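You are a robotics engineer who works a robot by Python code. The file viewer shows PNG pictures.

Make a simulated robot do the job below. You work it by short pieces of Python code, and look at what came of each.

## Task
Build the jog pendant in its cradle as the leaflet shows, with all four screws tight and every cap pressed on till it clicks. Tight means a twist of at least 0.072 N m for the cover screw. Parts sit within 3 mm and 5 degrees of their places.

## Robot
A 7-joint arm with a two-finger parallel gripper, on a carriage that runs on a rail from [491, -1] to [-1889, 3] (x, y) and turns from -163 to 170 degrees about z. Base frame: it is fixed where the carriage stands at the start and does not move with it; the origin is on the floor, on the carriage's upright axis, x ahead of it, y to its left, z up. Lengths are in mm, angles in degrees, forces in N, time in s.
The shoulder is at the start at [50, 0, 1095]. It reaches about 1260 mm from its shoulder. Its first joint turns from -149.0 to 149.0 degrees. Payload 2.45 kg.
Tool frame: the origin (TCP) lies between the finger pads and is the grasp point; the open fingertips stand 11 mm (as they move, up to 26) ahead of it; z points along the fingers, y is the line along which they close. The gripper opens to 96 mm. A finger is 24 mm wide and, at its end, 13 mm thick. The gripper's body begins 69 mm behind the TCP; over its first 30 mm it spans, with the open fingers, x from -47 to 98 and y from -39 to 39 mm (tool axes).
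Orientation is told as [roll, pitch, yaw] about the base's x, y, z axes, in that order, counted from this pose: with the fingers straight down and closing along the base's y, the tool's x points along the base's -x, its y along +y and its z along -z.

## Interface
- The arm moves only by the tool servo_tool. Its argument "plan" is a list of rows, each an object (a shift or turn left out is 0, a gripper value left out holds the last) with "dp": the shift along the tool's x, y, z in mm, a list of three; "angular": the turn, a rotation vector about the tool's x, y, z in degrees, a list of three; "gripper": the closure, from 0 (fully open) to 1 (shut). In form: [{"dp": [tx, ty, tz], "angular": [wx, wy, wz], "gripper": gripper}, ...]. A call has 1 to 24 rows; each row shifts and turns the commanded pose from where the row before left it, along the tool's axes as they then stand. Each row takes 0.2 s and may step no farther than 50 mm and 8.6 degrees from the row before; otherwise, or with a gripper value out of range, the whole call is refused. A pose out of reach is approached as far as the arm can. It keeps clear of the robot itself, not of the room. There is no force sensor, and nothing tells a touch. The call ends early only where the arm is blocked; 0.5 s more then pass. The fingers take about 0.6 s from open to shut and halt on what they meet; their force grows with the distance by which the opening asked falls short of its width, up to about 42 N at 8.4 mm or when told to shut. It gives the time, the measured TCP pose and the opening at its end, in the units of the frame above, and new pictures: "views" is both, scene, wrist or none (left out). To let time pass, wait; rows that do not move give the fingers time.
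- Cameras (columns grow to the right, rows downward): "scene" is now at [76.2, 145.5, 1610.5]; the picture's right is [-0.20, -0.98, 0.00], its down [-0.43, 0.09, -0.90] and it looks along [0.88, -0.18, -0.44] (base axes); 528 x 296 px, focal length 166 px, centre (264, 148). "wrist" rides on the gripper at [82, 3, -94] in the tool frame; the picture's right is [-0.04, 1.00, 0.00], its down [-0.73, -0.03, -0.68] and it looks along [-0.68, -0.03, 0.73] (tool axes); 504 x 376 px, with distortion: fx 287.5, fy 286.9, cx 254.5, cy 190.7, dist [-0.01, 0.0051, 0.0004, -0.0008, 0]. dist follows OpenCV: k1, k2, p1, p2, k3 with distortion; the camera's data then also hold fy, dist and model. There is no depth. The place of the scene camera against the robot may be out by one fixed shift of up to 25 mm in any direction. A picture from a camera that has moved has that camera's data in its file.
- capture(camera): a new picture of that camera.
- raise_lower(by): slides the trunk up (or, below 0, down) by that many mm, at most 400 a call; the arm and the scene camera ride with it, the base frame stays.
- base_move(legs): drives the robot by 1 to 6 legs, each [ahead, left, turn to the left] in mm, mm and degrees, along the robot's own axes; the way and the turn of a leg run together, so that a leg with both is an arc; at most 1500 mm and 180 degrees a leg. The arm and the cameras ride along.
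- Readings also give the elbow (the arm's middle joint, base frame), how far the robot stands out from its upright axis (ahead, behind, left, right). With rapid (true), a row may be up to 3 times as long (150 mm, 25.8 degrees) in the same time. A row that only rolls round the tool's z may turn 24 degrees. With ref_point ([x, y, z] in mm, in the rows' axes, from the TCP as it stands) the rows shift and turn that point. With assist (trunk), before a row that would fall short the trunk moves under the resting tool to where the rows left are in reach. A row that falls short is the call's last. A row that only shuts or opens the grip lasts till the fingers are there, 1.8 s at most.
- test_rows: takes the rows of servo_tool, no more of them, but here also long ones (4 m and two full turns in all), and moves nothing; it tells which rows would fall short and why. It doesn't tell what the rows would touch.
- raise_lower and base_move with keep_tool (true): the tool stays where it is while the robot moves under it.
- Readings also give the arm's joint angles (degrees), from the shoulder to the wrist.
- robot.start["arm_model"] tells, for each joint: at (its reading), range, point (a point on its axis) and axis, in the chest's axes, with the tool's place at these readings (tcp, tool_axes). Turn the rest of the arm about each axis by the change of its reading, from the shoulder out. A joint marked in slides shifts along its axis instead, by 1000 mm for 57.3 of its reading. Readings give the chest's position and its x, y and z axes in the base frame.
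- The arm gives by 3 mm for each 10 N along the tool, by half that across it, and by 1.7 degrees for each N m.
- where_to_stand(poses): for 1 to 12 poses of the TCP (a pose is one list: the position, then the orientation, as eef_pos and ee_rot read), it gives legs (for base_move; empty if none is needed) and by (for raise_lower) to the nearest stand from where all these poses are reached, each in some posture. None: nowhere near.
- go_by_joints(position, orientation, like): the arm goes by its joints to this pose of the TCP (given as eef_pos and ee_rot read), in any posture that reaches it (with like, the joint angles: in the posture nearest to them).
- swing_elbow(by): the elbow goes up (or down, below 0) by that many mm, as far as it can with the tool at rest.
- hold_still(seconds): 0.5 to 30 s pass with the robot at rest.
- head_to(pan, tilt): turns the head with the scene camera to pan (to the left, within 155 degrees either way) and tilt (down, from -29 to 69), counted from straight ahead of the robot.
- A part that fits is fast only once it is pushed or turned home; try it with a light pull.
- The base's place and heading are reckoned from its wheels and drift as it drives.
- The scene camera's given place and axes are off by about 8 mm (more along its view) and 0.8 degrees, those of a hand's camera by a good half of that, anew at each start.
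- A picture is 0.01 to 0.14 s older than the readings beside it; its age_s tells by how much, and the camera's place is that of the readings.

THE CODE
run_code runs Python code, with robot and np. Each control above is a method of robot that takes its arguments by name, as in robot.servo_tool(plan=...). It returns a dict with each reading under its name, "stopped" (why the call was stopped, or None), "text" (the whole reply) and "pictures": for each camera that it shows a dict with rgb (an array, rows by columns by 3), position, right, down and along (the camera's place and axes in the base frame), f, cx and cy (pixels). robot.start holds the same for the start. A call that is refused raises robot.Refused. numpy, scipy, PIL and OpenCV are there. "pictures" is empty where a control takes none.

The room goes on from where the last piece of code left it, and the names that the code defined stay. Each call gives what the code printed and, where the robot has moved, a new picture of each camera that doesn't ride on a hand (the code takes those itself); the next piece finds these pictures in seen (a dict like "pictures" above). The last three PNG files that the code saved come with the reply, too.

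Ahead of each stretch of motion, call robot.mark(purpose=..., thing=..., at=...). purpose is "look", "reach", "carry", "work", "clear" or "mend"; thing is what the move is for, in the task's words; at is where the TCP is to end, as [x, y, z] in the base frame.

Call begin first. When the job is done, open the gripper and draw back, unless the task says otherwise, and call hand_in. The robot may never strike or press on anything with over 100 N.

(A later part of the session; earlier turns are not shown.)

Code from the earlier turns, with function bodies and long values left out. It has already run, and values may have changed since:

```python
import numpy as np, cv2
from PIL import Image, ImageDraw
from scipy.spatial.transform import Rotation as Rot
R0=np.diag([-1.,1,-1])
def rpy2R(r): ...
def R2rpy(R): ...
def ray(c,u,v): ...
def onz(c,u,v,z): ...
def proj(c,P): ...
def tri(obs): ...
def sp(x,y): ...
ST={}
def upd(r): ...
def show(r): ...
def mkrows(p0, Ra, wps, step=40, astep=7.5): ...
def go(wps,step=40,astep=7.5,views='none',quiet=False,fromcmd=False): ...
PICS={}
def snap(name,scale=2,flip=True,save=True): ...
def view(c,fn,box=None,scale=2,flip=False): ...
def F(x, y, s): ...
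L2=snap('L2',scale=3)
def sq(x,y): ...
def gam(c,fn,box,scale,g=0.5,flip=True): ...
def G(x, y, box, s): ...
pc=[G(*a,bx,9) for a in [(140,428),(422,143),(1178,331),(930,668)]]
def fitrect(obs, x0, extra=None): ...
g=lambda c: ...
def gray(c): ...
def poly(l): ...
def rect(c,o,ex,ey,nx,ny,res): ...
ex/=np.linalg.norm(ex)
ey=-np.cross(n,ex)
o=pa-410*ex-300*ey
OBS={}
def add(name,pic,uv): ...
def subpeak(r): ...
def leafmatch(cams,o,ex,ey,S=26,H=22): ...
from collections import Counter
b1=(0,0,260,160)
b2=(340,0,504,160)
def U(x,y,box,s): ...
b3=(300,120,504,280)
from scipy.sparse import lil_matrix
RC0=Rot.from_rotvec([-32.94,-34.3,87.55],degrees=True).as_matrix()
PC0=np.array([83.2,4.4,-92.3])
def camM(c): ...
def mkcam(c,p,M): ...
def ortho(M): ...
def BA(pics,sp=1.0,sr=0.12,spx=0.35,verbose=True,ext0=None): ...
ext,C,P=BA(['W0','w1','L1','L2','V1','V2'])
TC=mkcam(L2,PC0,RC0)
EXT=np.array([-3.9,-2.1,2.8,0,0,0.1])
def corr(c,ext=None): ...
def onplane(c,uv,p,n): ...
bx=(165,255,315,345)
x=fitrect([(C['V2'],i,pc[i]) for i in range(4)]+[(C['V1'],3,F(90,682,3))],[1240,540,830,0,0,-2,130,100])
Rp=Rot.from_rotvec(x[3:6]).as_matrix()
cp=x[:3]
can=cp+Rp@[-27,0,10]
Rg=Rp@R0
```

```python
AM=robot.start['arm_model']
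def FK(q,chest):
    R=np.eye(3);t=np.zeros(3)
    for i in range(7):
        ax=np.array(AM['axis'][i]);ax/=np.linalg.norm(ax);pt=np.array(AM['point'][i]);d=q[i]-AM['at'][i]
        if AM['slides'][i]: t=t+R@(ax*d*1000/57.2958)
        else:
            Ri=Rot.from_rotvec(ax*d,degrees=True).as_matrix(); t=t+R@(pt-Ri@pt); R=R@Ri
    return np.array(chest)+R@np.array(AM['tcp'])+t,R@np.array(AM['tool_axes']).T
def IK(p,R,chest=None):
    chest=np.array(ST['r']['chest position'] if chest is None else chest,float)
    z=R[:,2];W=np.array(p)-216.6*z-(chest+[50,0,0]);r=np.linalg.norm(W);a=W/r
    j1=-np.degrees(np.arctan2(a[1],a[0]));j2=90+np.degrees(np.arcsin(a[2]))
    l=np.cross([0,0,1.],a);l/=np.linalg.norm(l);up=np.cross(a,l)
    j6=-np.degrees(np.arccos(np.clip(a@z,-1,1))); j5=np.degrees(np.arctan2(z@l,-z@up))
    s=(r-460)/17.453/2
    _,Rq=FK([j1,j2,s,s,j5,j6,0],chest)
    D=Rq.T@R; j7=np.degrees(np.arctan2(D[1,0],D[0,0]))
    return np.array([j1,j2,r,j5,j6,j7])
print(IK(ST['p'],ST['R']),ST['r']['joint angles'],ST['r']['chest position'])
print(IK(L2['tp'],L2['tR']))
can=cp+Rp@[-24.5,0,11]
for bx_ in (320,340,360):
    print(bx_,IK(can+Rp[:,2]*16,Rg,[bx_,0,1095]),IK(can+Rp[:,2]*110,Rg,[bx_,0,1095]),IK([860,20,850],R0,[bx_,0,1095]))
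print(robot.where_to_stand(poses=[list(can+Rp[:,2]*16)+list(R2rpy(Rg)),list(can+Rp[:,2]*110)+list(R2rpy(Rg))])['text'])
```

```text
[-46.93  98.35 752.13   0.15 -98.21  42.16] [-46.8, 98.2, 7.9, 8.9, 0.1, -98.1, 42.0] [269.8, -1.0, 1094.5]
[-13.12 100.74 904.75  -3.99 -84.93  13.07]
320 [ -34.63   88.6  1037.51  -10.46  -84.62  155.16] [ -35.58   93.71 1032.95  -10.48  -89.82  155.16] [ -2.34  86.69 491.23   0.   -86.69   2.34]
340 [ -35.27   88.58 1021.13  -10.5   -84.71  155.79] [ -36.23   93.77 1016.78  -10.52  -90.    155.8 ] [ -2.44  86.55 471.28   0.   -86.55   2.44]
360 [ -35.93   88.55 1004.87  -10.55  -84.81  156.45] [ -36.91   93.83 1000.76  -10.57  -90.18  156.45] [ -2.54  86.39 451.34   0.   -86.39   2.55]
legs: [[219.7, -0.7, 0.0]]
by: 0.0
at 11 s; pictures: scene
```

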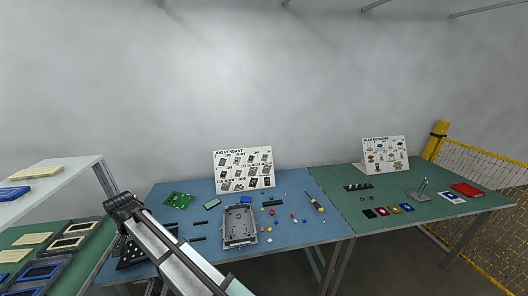

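```python
def gr(w): return float(np.clip(1-w/96.,0,1))
def snap(name,scale=3,save=True):
    c=robot.capture(camera='wrist')['pictures']['wrist']; c['tp']=ST['p'].copy(); c['tR']=ST['R'].copy(); c['op']=ST['r']['opening']
    c['cp']=ST.get('cp'); c['cR']=ST.get('cR'); PICS[name]=c
    d=corr(c); ST['T']=d['T']; ST['Rt']=d['Rt']
    print(name,'camT',d['T'],R2rpy(d['Rt']),'eef-camT',c['tp']-d['T'],'camT-cmd',d['T']-ST['cp'],Rot.from_matrix(d['Rt']@ST['cR'].T).as_rotvec(degrees=True))
    if save: view(c,name+'.png',scale=scale,flip=True)
    return d
pre=can+Rp[:,2]*100
robot.mark(purpose='reach',thing='board',at=[float(v) for v in can+Rp[:,2]*17])
r=upd(robot.base_move(legs=[[65,0,0]])); show(r); print(r['robot x, y, heading'])
ST['cp'],ST['cR']=ST['p'],ST['R']
d=snap('V2c',save=False); ST['cp'],ST['cR']=d['T'],d['Rt']
go([(pre,Rg,gr(56))],fromcmd=True)
P1=snap('P1')
```

```text
t 12.1 pos [892.0, 542.3, 987.4] rot [0.1, 0.0, 5.3] open 96.0 j [-46.8, 98.3, 7.9, 8.9, 0.1, -98.1, 41.5]  
[331.0, -0.8, -0.1]
V2c camT [892.39 542.18 985.85] [ 0.21 -0.04  5.32] eef-camT [-0.39  0.12  1.55] camT-cmd [ 0.39 -0.12 -1.55] [ 0.11 -0.03  0.02]
t 16.0 pos [1245.0, 575.0, 940.3] rot [11.2, -0.9, -120.0] open 55.9 j [-35.9, 93.2, 15.7, 16.6, -10.6, -89.5, 155.6]  
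  err [0.34 0.01 0.77] [-0.08 -0.02 -0.01]
P1 camT [1243.95  575.91  939.47] [  11.25   -0.99 -119.94] eef-camT [ 1.05 -0.91  0.83] camT-cmd [-0.71  0.92 -0.05] [-0.19 -0.02  0.04]
at 16 s; pictures: scene, P1.png
```

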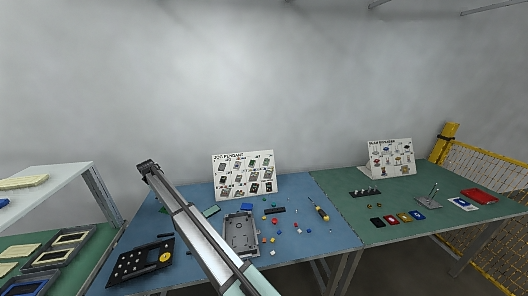

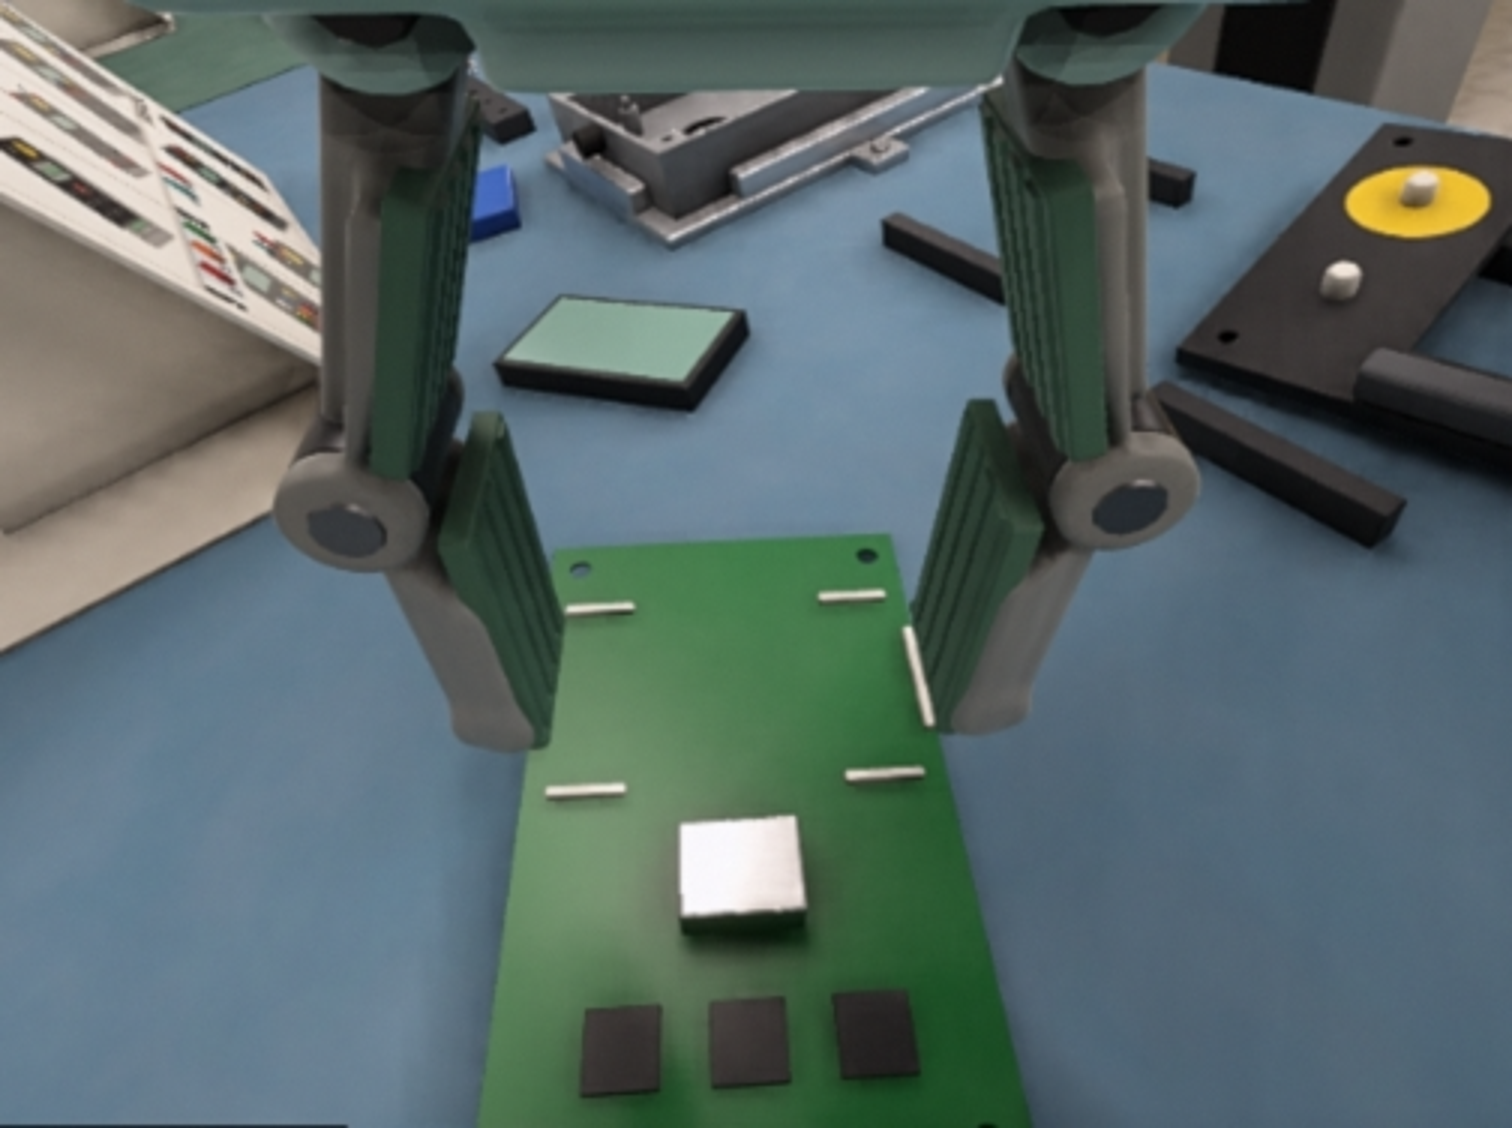

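```python
def blob(c,uv,r=5,it=3,sign=0):
    im=c['rgb'].astype(float);u,v=uv
    for _ in range(it):
        Y,X=np.mgrid[max(0,int(v)-r-3):min(376,int(v)+r+4),max(0,int(u)-r-3):min(504,int(u)+r+4)]
        D=np.hypot(X-u,Y-v);p=im[Y,X]
        bg=np.median(p[(D>r)&(D<r+2)],0)
        w=np.linalg.norm(p-bg,axis=2) if sign==0 else np.maximum(0,sign*(p-bg).mean(2))
        w=w*(D<=r);w=np.clip((w/w.max()-0.25)/0.5,0,1)
        u,v=(w*X).sum()/w.sum(),(w*Y).sum()/w.sum()
    return np.array([u,v])
def marks(c,pts,fn,box=None,scale=3,col=(255,0,0),lines=None,g=1.0):
    box=box or (0,0,504,376)
    im=Image.fromarray((255*(c['rgb']/255.)**g).astype(np.uint8)).crop(box); im=im.resize((int(im.width*scale),int(im.height*scale)),Image.BICUBIC).rotate(180)
    dr=ImageDraw.Draw(im); T=lambda u,v:((box[2]-u-0.5)*scale,(box[3]-v-0.5)*scale)
    for u,v in pts:
        x,y=T(u,v);dr.line([x-4,y,x+4,y],fill=col);dr.line([x,y-4,x,y+4],fill=col)
    for l in lines or []: dr.line([T(*p) for p in l],fill=(255,0,255))
    im.save(fn)
def addb(n,k,uv,r=4,sign=0): add(n,k,blob(PICS[k],uv,r,sign=sign))
addb('pcbh','P1',F(866,555,3));addb('pcbh','V2',F(867,299,3),3);addb('pcbh','V1',F(84,651,3),5)
addb('pcbh2','P1',F(581,569,3),5);addb('pcbh2','V2',F(936,209,3),3)
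addb('covh1','P1',F(1228,337,3));addb('covh1','V2',F(865,469,3),4)
addb('covh2','P1',F(1402,141,3),4);addb('covh2','V2',F(966,703,3),5)
add('hFL','P1',F(668,137,3));add('cFL','P1',F(661,152,3))
for n_,a,b in [('g1',(852,596),(844,279)),('g2',(600,609),(902,203)),('g3',(885,774),(752,252)),('g4',(586,791),(815,181))]:
    addb(n_,'P1',F(*a,3),16,sign=1);addb(n_,'V2',F(*b,3),7,sign=1)
add('dispNL','P1',F(744,311,3));add('dispNL','V1',F(462,738,3))
add('dispFL','P1',F(693,389,3));add('dispFL','V1',F(402,625,3));add('dispFL','V2',F(1078,286,3))
add('dispFR','P1',F(497,364,3));add('dispFR','V1',F(630,495,3))
add('dispNR','P1',F(561,294,3));add('dispNR','V1',F(708,592,3))
view(PICS['V2c'],'a.png',scale=3,flip=True)
marks(P1,[v['P1'] for v in OBS.values() if 'P1' in v],'b.png')
```

```text
at 16 s; pictures: a.png, b.png
```

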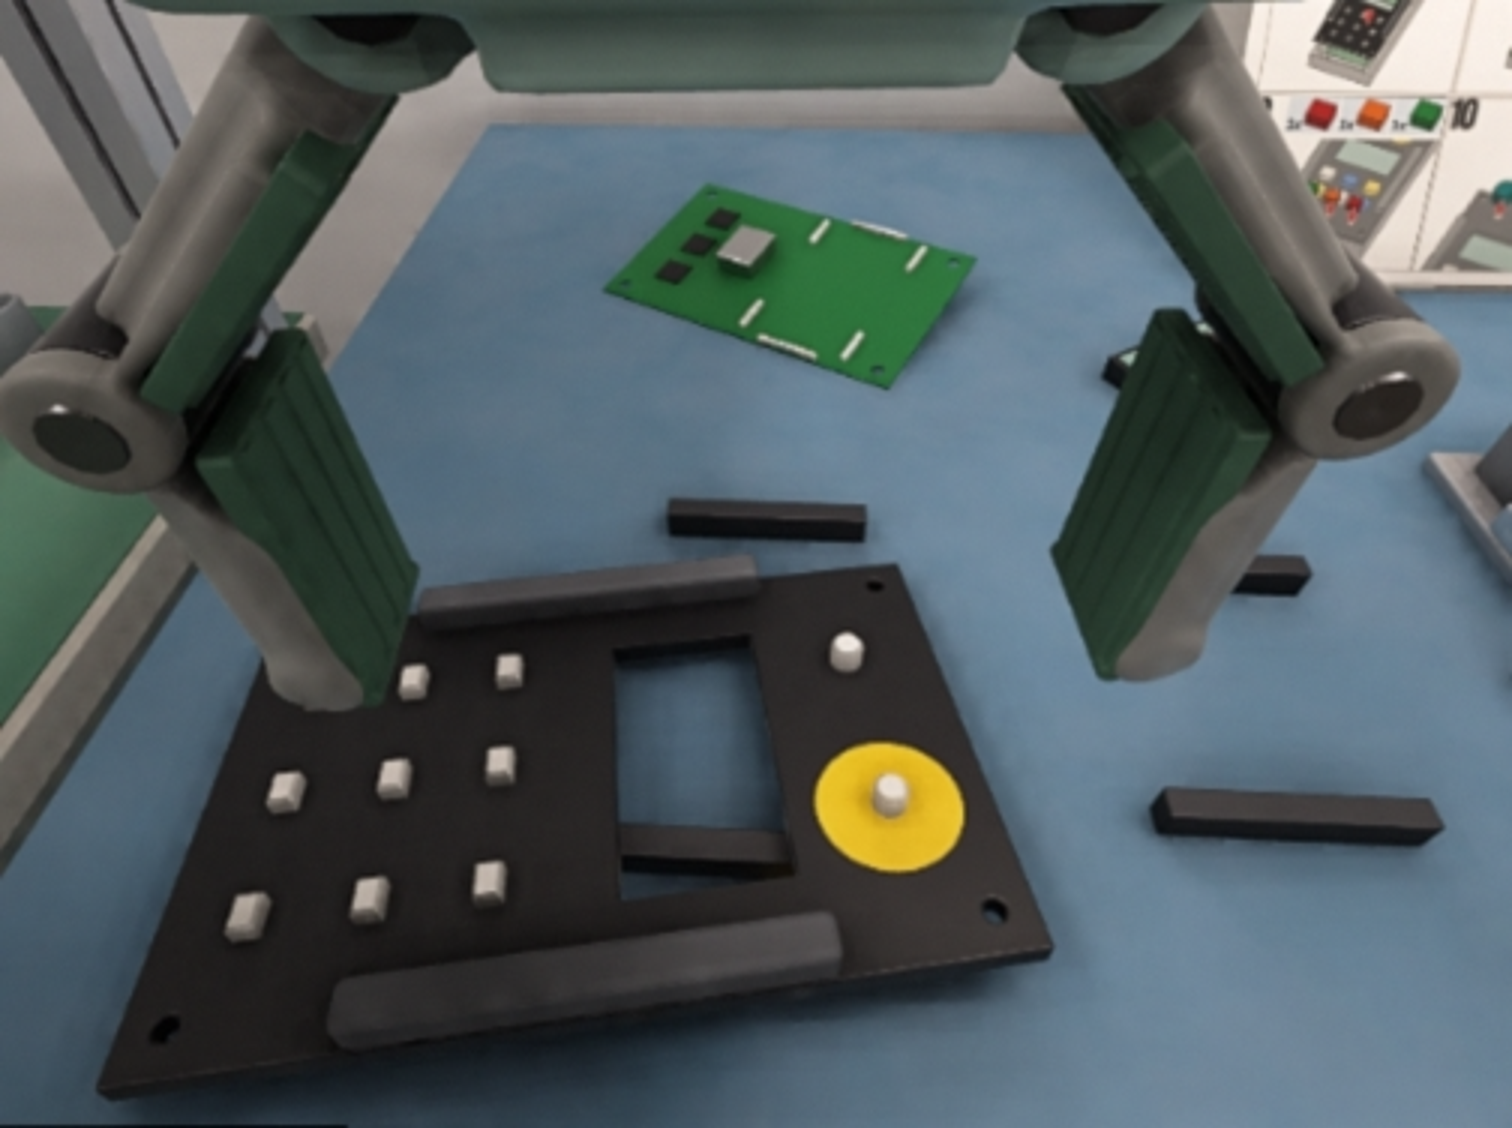

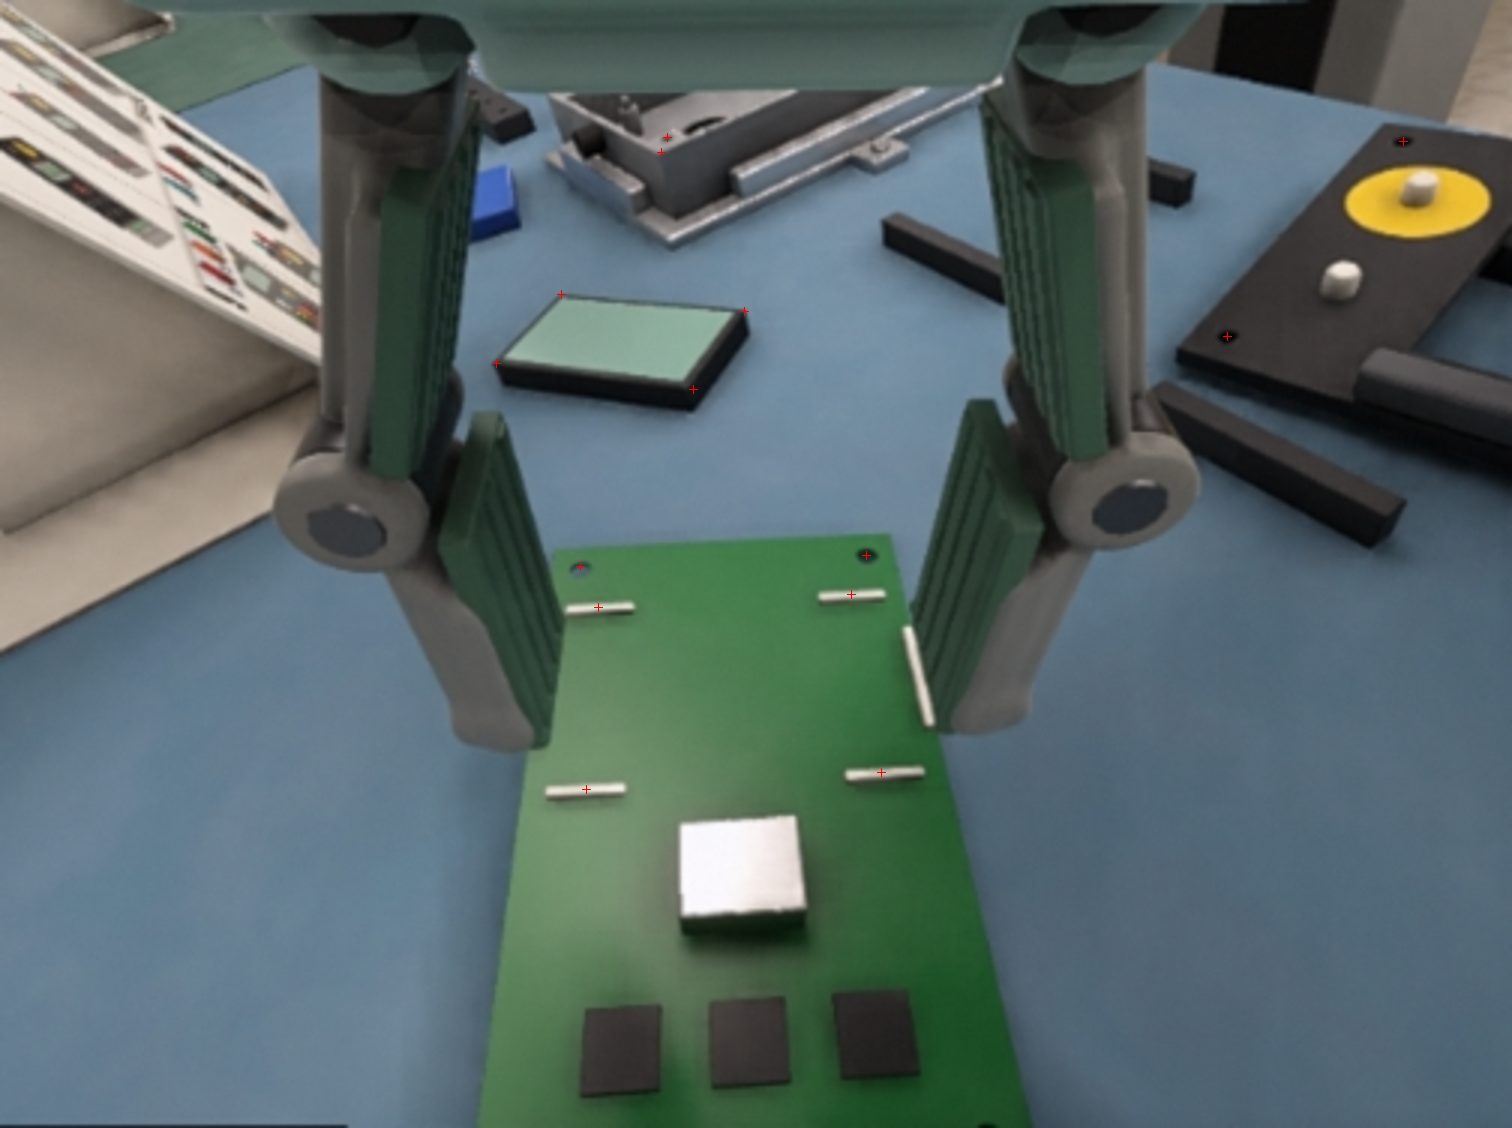

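```python
k='V2c'
addb('pcbh',k,F(877,369,3),3);addb('pcbh2',k,F(953,262,3),3);addb('covh1',k,F(874,586,3),5);addb('covh2',k,F(994,909,3),6)
addb('covh3',k,F(165,1028,3),7);addb('covh3','V2',F(272,792,3),6)
for n_,b in [('g1',(852,345)),('g2',(916,258)),('g3',(751,312)),('g4',(820,231))]: addb(n_,k,F(*b,3),7,sign=1)
addb('g3','P1',F(886,774,3),17,sign=1)
for n_,a,b,c_ in [('ch1',(875,1033),(680,219),(674,272)),('ch2',(749,1041),(703,195),(699,244)),('ch3',(621,1050),(725,172),(723,218))]:
    add(n_,'P1',F(*a,3));add(n_,'V2',F(*b,3));add(n_,k,F(*c_,3))
bx=(165,255,315,345)
for n_,a,b in [('canA',(682,917),(528,245)),('canB',(679,824),(622,272)),('canC',(796,816),(553,358)),('canD',(805,909),(456,325))]:
    add(n_,'P1',F(*a,3));add(n_,'V2',G(*b,bx,9))
add('pA','P1',F(891,533,3));add('pA','V2',G(930,668,bx,9));add('pA',k,F(888,389,3));add('pA','V1',F(90,682,3))
add('pB','P1',F(553,549,3));add('pB','V2',G(1178,331,bx,9));add('pB',k,F(977,258,3))
EP={'W0':0,'w1':1,'L1':1,'L2':1,'V1':1,'V2':1}  # all others: current stand
from scipy.optimize._numdiff import approx_derivative, group_columns
def BA(pics,sp=0.6,sr=0.1,spx=0.35,verbose=True):
    names=[n for n,v in OBS.items() if sum(k in pics for k in v)>=2]
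    P0=np.array([tri([(corr(PICS[k]),*uv) for k,uv in OBS[n].items() if k in pics])[0] for n in names])
    ob={k:([i for i,n in enumerate(names) if k in OBS[n]]) for k in pics}
    uv={k:np.array([OBS[names[i]][k] for i in ob[k]]) for k in pics}
    M0={k:ortho(camM(PICS[k])) for k in pics}
    eps=sorted(set(EP[k] for k in pics if k in EP)); nP=len(pics); o0=6+3*len(eps); o1=o0+6*nP
    def cams(x):
        out={}
        for j,k in enumerate(pics):
            c=PICS[k];d=x[o0+6*j:o0+6+6*j]; Rt=M0[k]@RC0.T
            M=Rot.from_rotvec(d[3:],degrees=True).as_matrix()@Rt@Rot.from_rotvec(x[3:6],degrees=True).as_matrix()@RC0
            p=c['position']+Rt@x[:3]+d[:3]
            if k in EP:
                q=x[6+3*eps.index(EP[k]):][:3];Rz=Rot.from_euler('z',q[2],degrees=True).as_matrix()
                p=Rz@(p-[300,0,0])+[300+q[0],q[1],0];M=Rz@M
            out[k]=mkcam(c,p,M)
        return out
    def res(x):
        C=cams(x);P=x[o1:].reshape(-1,3);e=[x[:3]/4,x[3:6]/0.5,x[6:o0]/np.tile([3,1.5,0.2],len(eps)),x[o0:o1]/np.tile([sp]*3+[sr]*3,nP)]
        for k in pics:
            if len(ob[k]): e.append(((proj(C[k],P[ob[k]])-uv[k])/spx).ravel())
        return np.concatenate(e)
    x0=np.concatenate([np.zeros(o1),P0.ravel()]);x0[:6]=EXT
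    N=len(res(x0));J=lil_matrix((N,len(x0)),dtype=int)
    for i in range(o1): J[i,i]=1
    row=o1
    for j,k in enumerate(pics):
        for i in ob[k]:
            J[row:row+2,:o0]=1;J[row:row+2,o0+6*j:o0+6+6*j]=1;J[row:row+2,o1+3*i:o1+3+3*i]=1;row+=2
    Jc=J.tocsc();grp=group_columns(Jc);x=x0.copy()
    for it in range(7):
        e=res(x);Jm=approx_derivative(res,x,method='2-point',abs_step=1e-4,sparsity=(Jc,grp)).toarray()
        w=np.ones(N)
        if it>1: w[o1:]=1/np.sqrt(1+(e[o1:]/2)**2)
        Hh=(Jm*w[:,None]).T@(Jm*w[:,None]); x=x-np.linalg.solve(Hh,(Jm*w[:,None]).T@(e*w))
    sd=np.sqrt(np.diag(np.linalg.inv(Hh)));e=res(x)
    C=cams(x);P=dict(zip(names,x[o1:].reshape(-1,3)))
    if verbose:
        print('ext',x[:6],'sd',sd[:6],'rms px',np.sqrt(np.mean(e[o1:]**2))*spx,'epochs',x[6:o0])
        for j,k in enumerate(pics):
            c=PICS[k]
            if verbose>1 or j>=nP-6: print(k,'dev',x[o0+6*j:o0+6+6*j],'eef-cam',c['tp']+c['tR']@PC0-c['position'],'n',len(ob[k]))
        bad=[(names[i],k,np.round(proj(C[k],P[names[i]])[0]-OBS[names[i]][k],1).tolist()) for k in pics for i in ob[k] if np.abs(proj(C[k],P[names[i]])[0]-OBS[names[i]][k]).max()>0.9]
        print('bad',bad)
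    return x[:6],C,P
BP=['W0','w1','L1','L2','V1','V2','V2c','P1']
ext,C,P=BA(BP,verbose=2)
for k,v in P.items():
    if not k.startswith('lf'): print(k,v)
```

```text
ext [-5.15  0.87  4.21  0.18  0.16  0.2 ] sd [0.79 0.88 1.92 0.09 0.09 0.09] rms px 0.2555241973509124 epochs [ 1.88  0.51 -0.06  0.24 -1.01 -0.02]
W0 dev [ 0.07  0.08  0.35  0.04 -0.1  -0.03] eef-cam [ 0.2 -0.2  0.9] n 29
w1 dev [ 0.2   0.08  0.04  0.04 -0.02  0.03] eef-cam [0.4 0.3 0. ] n 46
L1 dev [-0.03  0.24  0.07  0.03 -0.    0.05] eef-cam [ 0.01  0.14 -0.63] n 49
L2 dev [ 0.27 -0.91 -0.23 -0.11 -0.   -0.01] eef-cam [ 2.15 -0.13 -0.78] n 30
V1 dev [-0.23  0.46 -0.54 -0.02  0.02 -0.05] eef-cam [-0.52  0.1  -0.94] n 25
V2 dev [-0.2  -0.04  0.24  0.    0.05  0.02] eef-cam [-1.65 -0.5   2.01] n 26
V2c dev [-0.05  0.09 -0.03 -0.02 -0.03 -0.05] eef-cam [-0.34  0.34  1.61] n 14
P1 dev [-0.04 -0.01  0.1   0.06 -0.05  0.02] eef-cam [ 1.12 -1.11  0.98] n 23
bad [('g2', 'V2', [0.4, -2.5]), ('g4', 'V2', [1.1, -3.1]), ('dispFL', 'V2', [-0.6, -1.7]), ('pcbh', 'P1', [-0.9, 0.2]), ('dispFL', 'P1', [1.9, -0.1])]
hFL [1093.83  231.97  863.29]
hFR [1093.17  105.96  863.69]
cFR [1104.06   94.92  864.31]
cFL [1104.95  243.76  862.81]
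ring [1040.29  168.84  834.26]
bolt [991.09  70.94 827.6 ]
pcbh [1173.96  493.09  822.17]
red [1035.04  -27.15  832.28]
teal [1166.47  -56.61  827.2 ]
pcbh2 [1252.14  449.15  838.88]
covh1 [1024.52  502.5   830.73]
covh2 [901.29 479.21 845.59]
g1 [1189.48  504.82  825.31]
g2 [1254.91  469.38  840.74]
g3 [1219.02  556.61  824.99]
g4 [1283.22  521.58  840.02]
dispNL [1132.02  351.33  831.18]
dispFL [1176.12  379.67  829.19]
dispFR [1229.37  299.3   830.98]
dispNR [1183.95  269.74  832.29]
covh3 [862.59 682.32 844.84]
ch1 [1257.2   602.71  825.34]
ch2 [1279.76  590.27  830.43]
ch3 [1302.56  577.8   835.18]
canA [1278.53  565.64  843.54]
canB [1268.63  546.12  842.77]
canC [1244.71  558.35  836.48]
canD [1255.53  577.92  837.76]
pA [1161.86  488.31  820.02]
pB [1255.93  435.67  839.17]
at 16 s; pictures: none, as the robot has not moved
```

```python
del OBS['g2']['V2'],OBS['g4']['V2'],OBS['dispFL']
for n_ in ('g2','g4'): print(np.array(F(0,0,3))-OBS[n_]['V2c'],(np.array(F(0,0,3))-OBS[n_]['V2c'])*3)
add('g2','V2c',F(916,258,3));add('g4','V2c',F(820,231,3))
ext,C,P=BA(BP,verbose=2)
def toolcam(ext): return mkcam(L2,PC0+ext[:3],Rot.from_rotvec(ext[3:],degrees=True).as_matrix()@RC0)
def sym(ext,L,R,w=None):
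    tc=toolcam(ext);o,a=ray(tc,*L);_,b=ray(tc,*R);a=a/a[2];b=b/b[2]
    s=w/(a[1]-b[1]) ; print('mid',o+s*(a+b)/2,'dx',s*(a[0]-b[0]))
for L_,R_,w in [((418,570),(1052,552),96),((382,703),(1100,678),96),((80,436),(1379,406),148),((346,529),(1130,505),108),((549,741),(940,729),56),((498,412),(970,401),56),((300,328),(1157,312),96)]:
    sym(ext,F(*L_,3),F(*R_,3),w)
```

```text
[305.89  84.44] [917.66 253.31]
[273.41  76.01] [820.22 228.02]
ext [-5.1   0.84  4.18  0.16  0.09  0.2 ] sd [0.79 0.88 1.92 0.09 0.09 0.09] rms px 0.10680470519410817 epochs [ 1.79  0.5  -0.06  0.23 -1.02 -0.02]
W0 dev [ 0.07  0.08  0.25  0.03 -0.07 -0.03] eef-cam [ 0.2 -0.2  0.9] n 29
w1 dev [ 0.21  0.1  -0.03  0.04 -0.01  0.03] eef-cam [0.4 0.3 0. ] n 46
L1 dev [-0.03  0.25  0.12  0.03 -0.01  0.05] eef-cam [ 0.01  0.14 -0.63] n 49
L2 dev [ 0.24 -0.9  -0.06 -0.11 -0.01 -0.01] eef-cam [ 2.15 -0.13 -0.78] n 30
V1 dev [-0.21  0.44 -0.53 -0.02  0.01 -0.05] eef-cam [-0.52  0.1  -0.94] n 24
V2 dev [-0.19 -0.06  0.3   0.02  0.04  0.02] eef-cam [-1.65 -0.5   2.01] n 23
V2c dev [-0.08  0.1   0.11 -0.02 -0.05 -0.06] eef-cam [-0.34  0.34  1.61] n 14
P1 dev [ 0.   -0.01 -0.16  0.07 -0.05  0.04] eef-cam [ 1.12 -1.11  0.98] n 22
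bad [('dispNL', 'P1', [1.0, -0.0])]
mid [-9.53  2.48  8.38] dx -0.17769889208241813
mid [13.57  2.37  8.76] dx 0.06613695893457514
mid [  0.61   2.18 -26.53] dx -0.42617887223957834
mid [-5.99  1.82 -4.52] dx 0.36233457017424575
mid [13.59  2.32 20.09] dx -0.32523818160429885
mid [ -4.09   2.83 -24.92] dx -0.10213675061213268
mid [ -6.55   2.89 -35.13] dx -0.48362029812522633
at 16 s; pictures: none, as the robot has not moved
```

```python
EXT=np.array([-5.1,-1.5,4.2,0.16,0.09,0.2])
def transfer(Cba,cnew,X):  # point in the BA frame -> frame of the corrected reading of the same picture
    return cnew['position']+camM(cnew)@(camM(Cba).T@(np.array(X)-Cba['position']))
P1=corr(PICS['P1'])
canc=transfer(C['P1'],P1,np.mean([P['can'+a] for a in 'ABCD'],0))
def plane(pts):
    pts=np.array(pts);m=pts.mean(0);n=np.linalg.svd(pts-m)[2][2];return m,n*np.sign(n[2])
m,n=plane([P[k] for k in ('g1','g2','g3','g4')]); print(n,(np.mean([P['can'+a] for a in 'ABCD'],0)-P['pA'])@n,(m-P['pA'])@n,(P['ch2']-P['pA'])@n)
u=(P['g1']+P['g2']-P['g3']-P['g4']);v=P['pB']-P['pA'];print(np.degrees(np.arctan2(u[1],u[0])),np.degrees(np.arctan2(v[1],v[0]))-90,np.linalg.norm(v),np.linalg.norm(P['pcbh']-P['pcbh2']),np.linalg.norm(P['hFL']-P['hFR']))
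print(canc,P1['Rt'].T@(canc-P1['T']))
def here():
    c=robot.capture(camera='wrist')['pictures']['wrist']; d=corr(c); return d['T'],d['Rt']
def mv(wps,step=40,astep=7.5,quiet=False,frm=None):
    if frm!='cmd': ST['cp'],ST['cR']=here()
    r=go(wps,step,astep,quiet=True,fromcmd=True)
    T,Rt=here(); ST['T'],ST['Rt']=T,Rt
    if not quiet: print('t',r['t'],'T',T,R2rpy(Rt),'open',r['opening'],'| off',T-ST['cp'],Rot.from_matrix(Rt@ST['cR'].T).as_rotvec(degrees=True),'eef-T',ST['p']-T,'j',r['joint angles'])
    return r
def grip(w):
    r=upd(robot.servo_tool(plan=[{'gripper':gr(w)}])); print('opening',r['opening'],r['stopped'] or ''); return r
mv([(canc+Rp[:,2]*40,Rg,gr(48)),(canc+Rp[:,2]*17.5,Rg,None,12)])
P2=snap('P2')
```

```text
[-0.16  0.09  0.98] 11.19477082360398 2.5496000940640835 1.6123393487855564
-119.13129269392135 -119.15609119382302 109.18169664357922 90.82062428877259 125.9695359988829
[1259.7   563.24  840.81] [ -1.4    0.32 100.7 ]
t 17.5 T [1255.7   565.11  858.56] [  11.01   -0.55 -120.14] open 48.0 | off [-1.2  -0.05  0.59] [ 0.32 -0.04 -0.16] eef-T [ 2.8  -0.11  0.14] j [-35.0, 88.7, 15.8, 16.7, -10.3, -84.6, 155.6]
P2 camT [1255.7   565.11  858.56] [  11.01   -0.55 -120.14] eef-camT [ 2.8  -0.11  0.14] camT-cmd [-1.2  -0.05  0.59] [ 0.32 -0.04 -0.16]
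at 17 s; pictures: scene, P2.png
```

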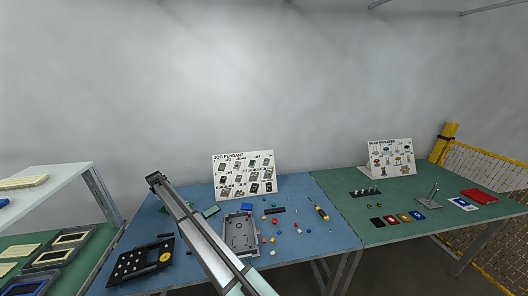

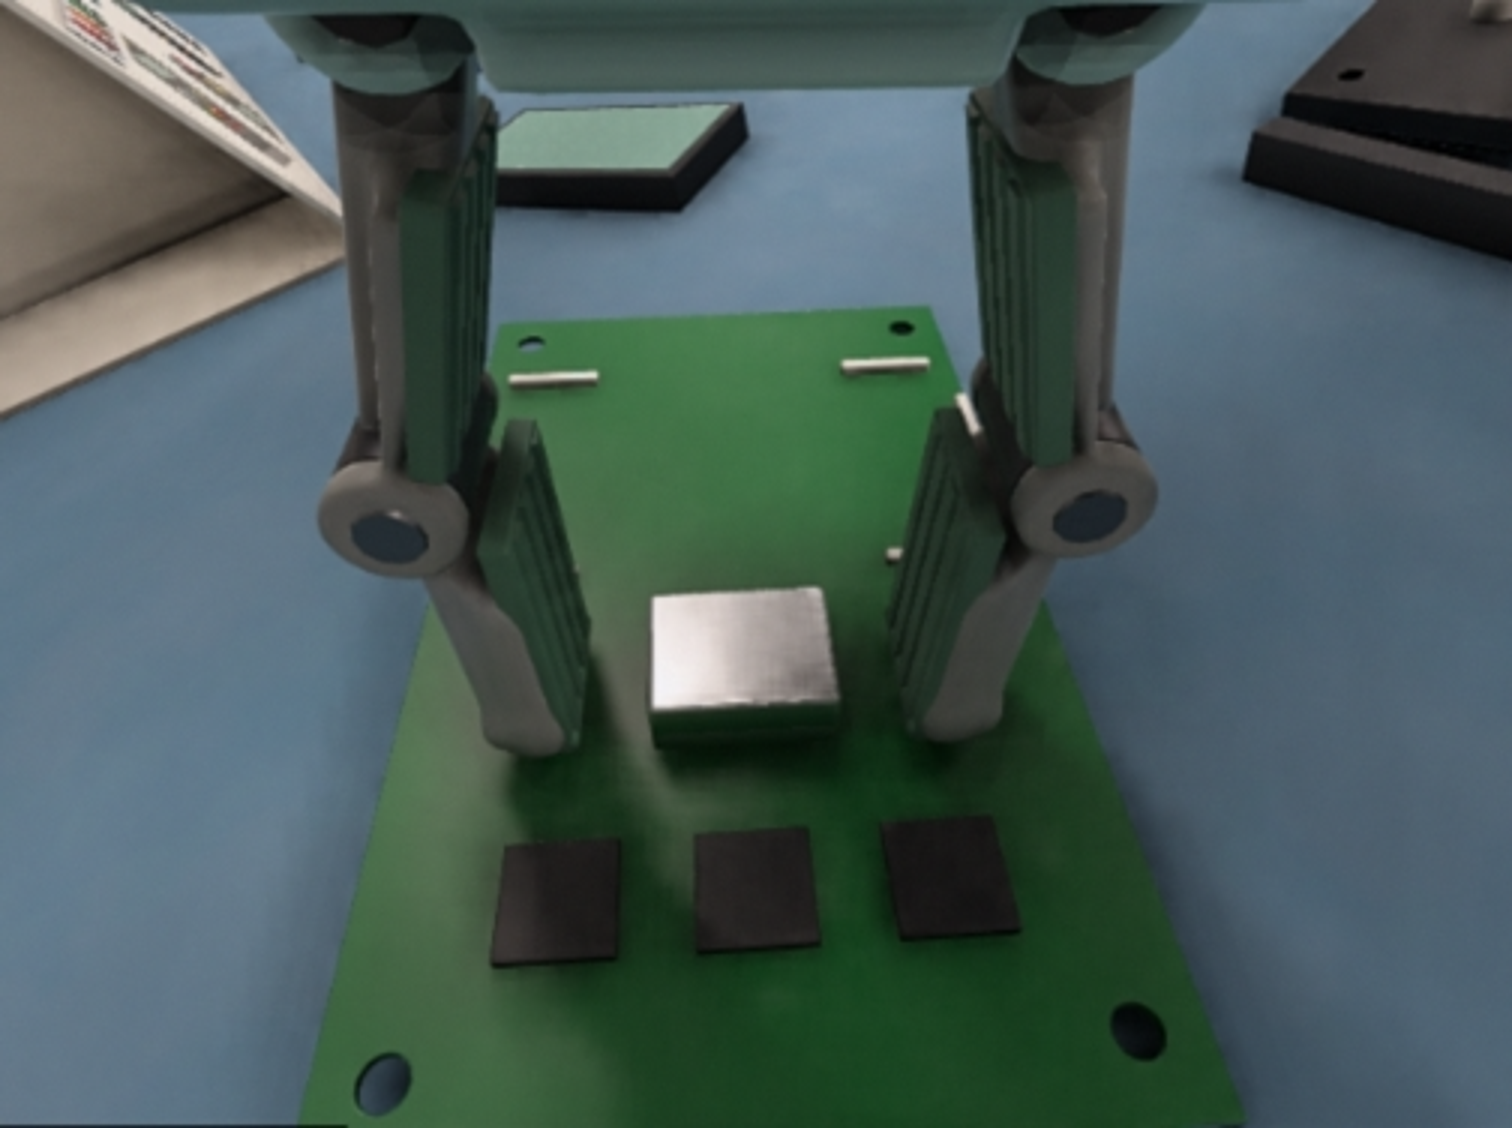

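```python
grip(0)
robot.mark(purpose='carry',thing='board',at=[966,378,862])
T,Rt=here()
P3=snap('P3',save=False)
mv([(T+[0,0,20],None,None,10),(T+[-15,-10,60],None),([966,378,895],R0)])
P4=snap('P4')
view(seen['scene'],'z.png')
```

```text
opening 28.3 
P3 camT [1255.74  565.1   858.69] [  10.98   -0.58 -120.13] eef-camT [ 2.76 -0.1   0.11] camT-cmd [-1.16 -0.06  0.72] [ 0.31  0.01 -0.15]
t 22.9 T [967.73 377.85 894.17] [-0.17  0.1  -0.18] open 28.0 | off [ 1.73 -0.15 -0.83] [-0.17  0.1  -0.18] eef-T [-0.13 -0.05  0.33] j [-33.0, 91.3, 6.4, 7.2, -0.1, -91.5, 33.0]
P4 camT [967.73 377.85 894.17] [-0.17  0.1  -0.18] eef-camT [-0.13 -0.05  0.33] camT-cmd [ 1.73 -0.15 -0.83] [-0.17  0.1  -0.18]
at 23 s; pictures: scene, P4.png, z.png
```

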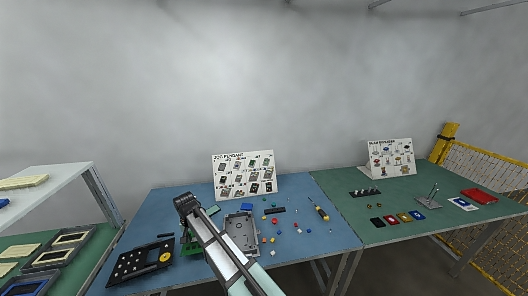

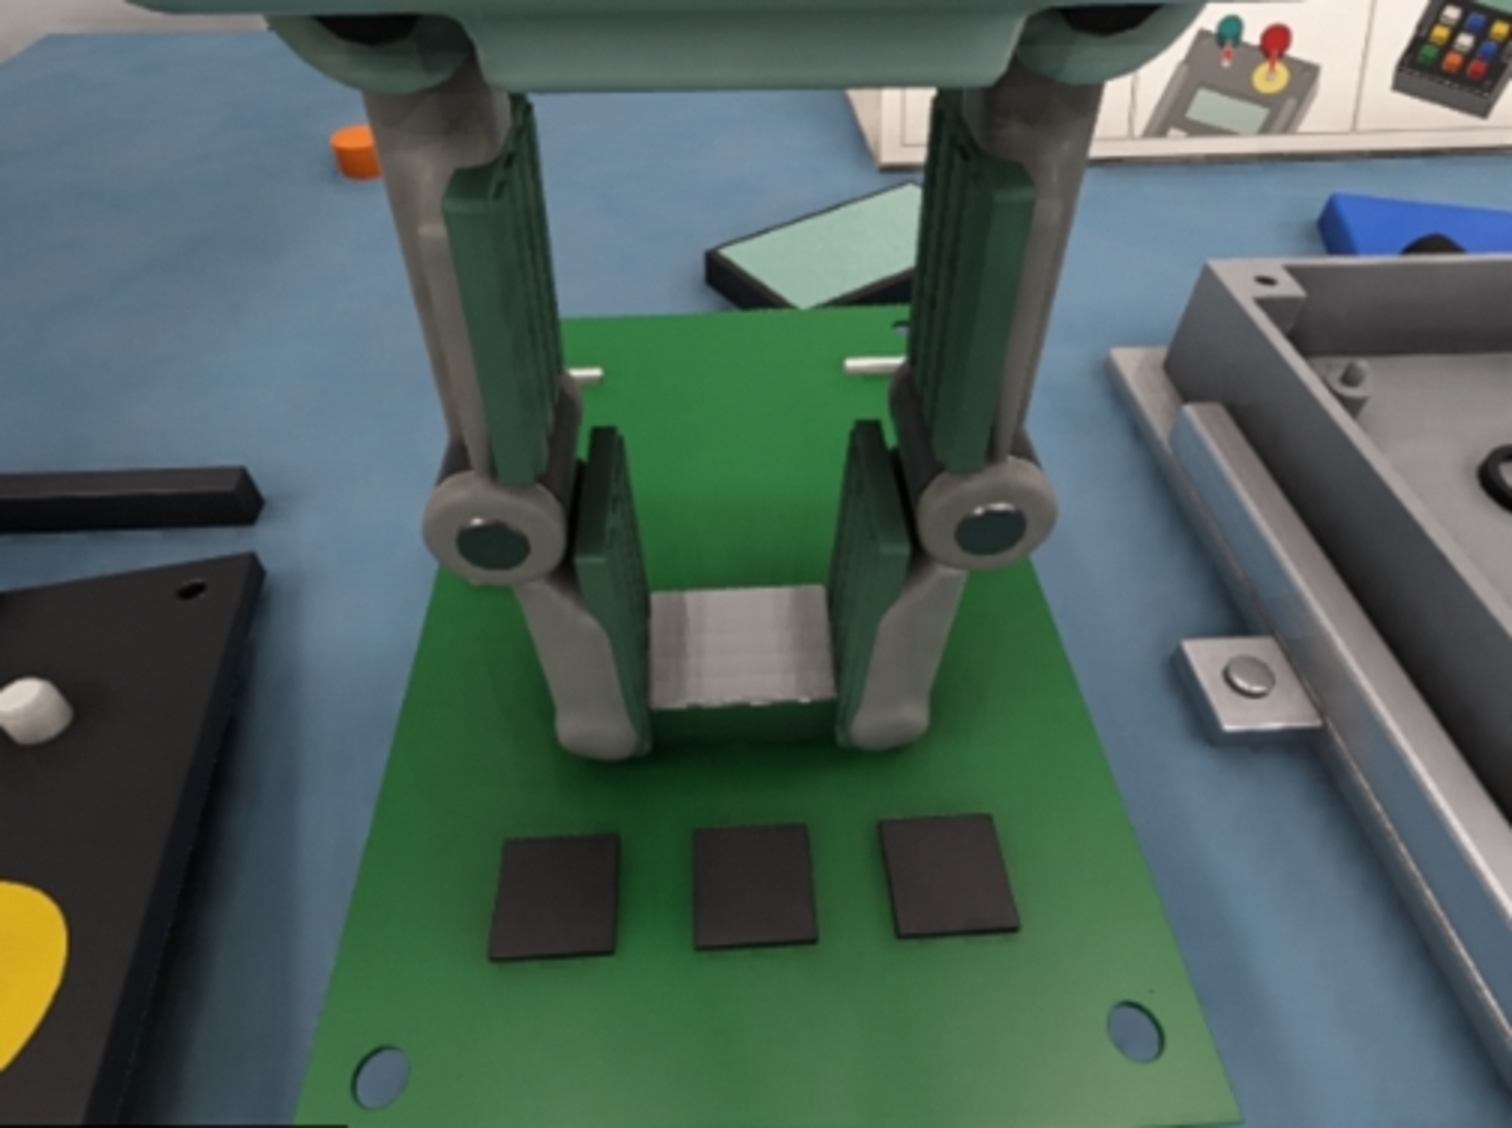

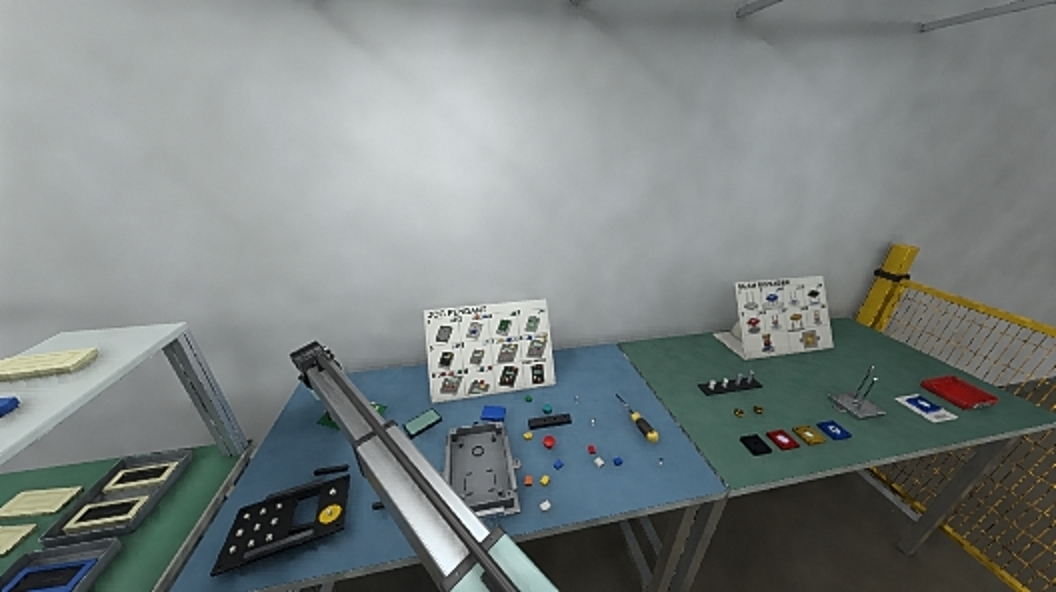

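```python
k='P2'
addb('pcbh',k,F(901,328,3),6);addb('pcbh2',k,F(531,343,3),6);addb('g1',k,F(885,364,3),17,1);addb('g2',k,F(554,378,3),17,1)
add('pA',k,F(931,306,3));add('pB',k,F(499,323,3));addb('covh1',k,F(1351,74,3),6)
for n_,a in [('canA',(651,711)),('canB',(651,596)),('canC',(821,588)),('canD',(838,703)),('ch1',(950,875)),('ch2',(757,887)),('ch3',(557,900)),('dispNL',(742,103))]: add(n_,k,F(*a,3))
k='P4'
addb('hFL',k,F(1266,280,3),6);add('cFL',k,F(1207,261,3));addb('covh1',k,F(191,590,3),7);add('dispFR',k,F(911,182,3))
add('boltL',k,F(1249,675,3));add('boltL','V2',F(1474,546,3));add('boltL','P1',F(881,146,3))
add('crFL',k,F(1110,349,3));add('crFL','V1',F(756,776,3));add('crFL','V2c',F(1430,453,3));add('crFL','P1',F(672,239,3))
add('b1R',k,F(246,466,3));add('b1R','V2c',F(866,505,3));add('b1R','V2',F(857,408,3));add('b1R','P1',F(1169,383,3));add('b1R','P2',F(1254,130,3))
del OBS['b1R']['P1']
add('b3L','V2c',F(1165,787,3));add('b3R','V2c',F(1431,799,3));add('b3R','V2',F(1341,630,3))
add('b2R','V1',F(460,1037,3));add('b2R','V2c',F(1300,556,3));add('b2R','P1',F(882,220,3))
BP+=['P2','P4']
ext,C,P=BA(BP)
for k,v in P.items():
    if not k.startswith('lf'): print(k,v)
print(onz(C['V2c'],*F(1165,787,3),830),onz(C['V2c'],*F(1431,799,3),830))
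```

```text
ext [-4.56  0.15  3.88  0.12  0.04  0.2 ] sd [0.63 0.67 1.9  0.08 0.07 0.08] rms px 0.15055012183830066 epochs [ 1.08  0.77 -0.02 -0.39 -0.62  0.02]
V1 dev [-0.27  0.58 -0.63 -0.03  0.02 -0.05] eef-cam [-0.52  0.1  -0.94] n 26
V2 dev [-0.03 -0.17  0.27  0.02  0.05  0.03] eef-cam [-1.65 -0.5   2.01] n 26
V2c dev [-0.62  0.47  0.02  0.02 -0.03  0.  ] eef-cam [-0.34  0.34  1.61] n 18
P1 dev [-0.63 -0.32 -0.05  0.06  0.03  0.03] eef-cam [ 1.12 -1.11  0.98] n 25
P2 dev [ 0.67  0.34 -0.22 -0.01 -0.04  0.03] eef-cam [ 2.94 -0.11  0.09] n 16
P4 dev [ 0.55 -0.52  0.35 -0.01 -0.07 -0.1 ] eef-cam [ 0.03 -0.13  0.47] n 7
bad [('pcbh', 'V1', [-1.1, 0.9]), ('dispNL', 'V1', [0.2, -1.3])]
hFL [1092.83  232.61  863.8 ]
hFR [1092.3   106.62  864.23]
cFR [1103.19   95.59  864.86]
cFL [1103.9   244.37  864.05]
ring [1039.46  169.5   834.83]
bolt [990.26  71.56 827.98]
pcbh [1173.64  493.28  823.04]
red [1034.26  -26.54  832.64]
teal [1165.71  -55.92  827.71]
pcbh2 [1251.17  449.84  839.72]
covh1 [1023.51  502.86  831.65]
covh2 [900.34 479.58 846.64]
g1 [1188.47  505.41  826.66]
g2 [1253.22  469.84  840.53]
g3 [1218.06  557.22  826.36]
g4 [1281.93  521.83  840.14]
dispNL [1130.03  351.79  831.99]
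dispFR [1228.17  299.88  832.14]
dispNR [1182.76  270.33  833.54]
covh3 [862.06 683.09 844.66]
ch1 [1255.88  603.33  827.12]
ch2 [1278.36  590.94  832.14]
ch3 [1301.21  578.42  837.  ]
canA [1277.59  566.21  844.8 ]
canB [1267.43  546.94  844.53]
canC [1243.6   559.07  838.26]
canD [1254.57  578.58  838.88]
pA [1160.92  488.81  821.04]
pB [1254.48  436.58  840.6 ]
boltL [990.6  268.94 830.42]
crFL [1116.02  256.06  827.9 ]
b1R [1065.41  504.45  832.83]
b3R [945.51 339.22 832.2 ]
b2R [1045.07  340.61  833.25]
[947.03 417.4  830.  ] [946.77 337.27 830.  ]
at 23 s; pictures: none, as the robot has not moved
```

```python
cyl=onz(P4,*F(359,168,3),820.5); print(cyl, IK(cyl+[0,0,30],R0), IK(cyl+[-10,0,100],R0))
mv([([966,378,870],R0,None,15),([966,378,863],R0,None,4)])
P5=snap('P5',save=False)
robot.mark(purpose='clear',thing='board',at=[966,378,910])
grip(44)
P6=snap('P6')
```

```text
[1273.28  531.14  820.5 ] [ -30.82   88.44 1037.74    0.    -88.44   30.82] [ -31.1    92.32 1029.63    0.    -92.32   31.11]
t 24.1 T [966.35 377.09 864.76] [ 0.23 -0.33  0.36] open 28.0 | off [ 0.35 -0.91  1.76] [ 0.23 -0.33  0.36] eef-T [-0.75  0.41 -0.96] j [-33.0, 88.8, 6.3, 7.1, -0.1, -88.4, 32.7]
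P5 camT [966.35 377.09 864.76] [ 0.23 -0.33  0.36] eef-camT [-0.75  0.41 -0.96] camT-cmd [ 0.35 -0.91  1.76] [ 0.23 -0.33  0.36]
opening 44.2 
P6 camT [966.31 377.11 864.72] [ 0.24 -0.37  0.36] eef-camT [-0.81  0.39 -1.02] camT-cmd [ 0.31 -0.89  1.72] [ 0.24 -0.37  0.36]
at 25 s; pictures: scene, P6.png
```

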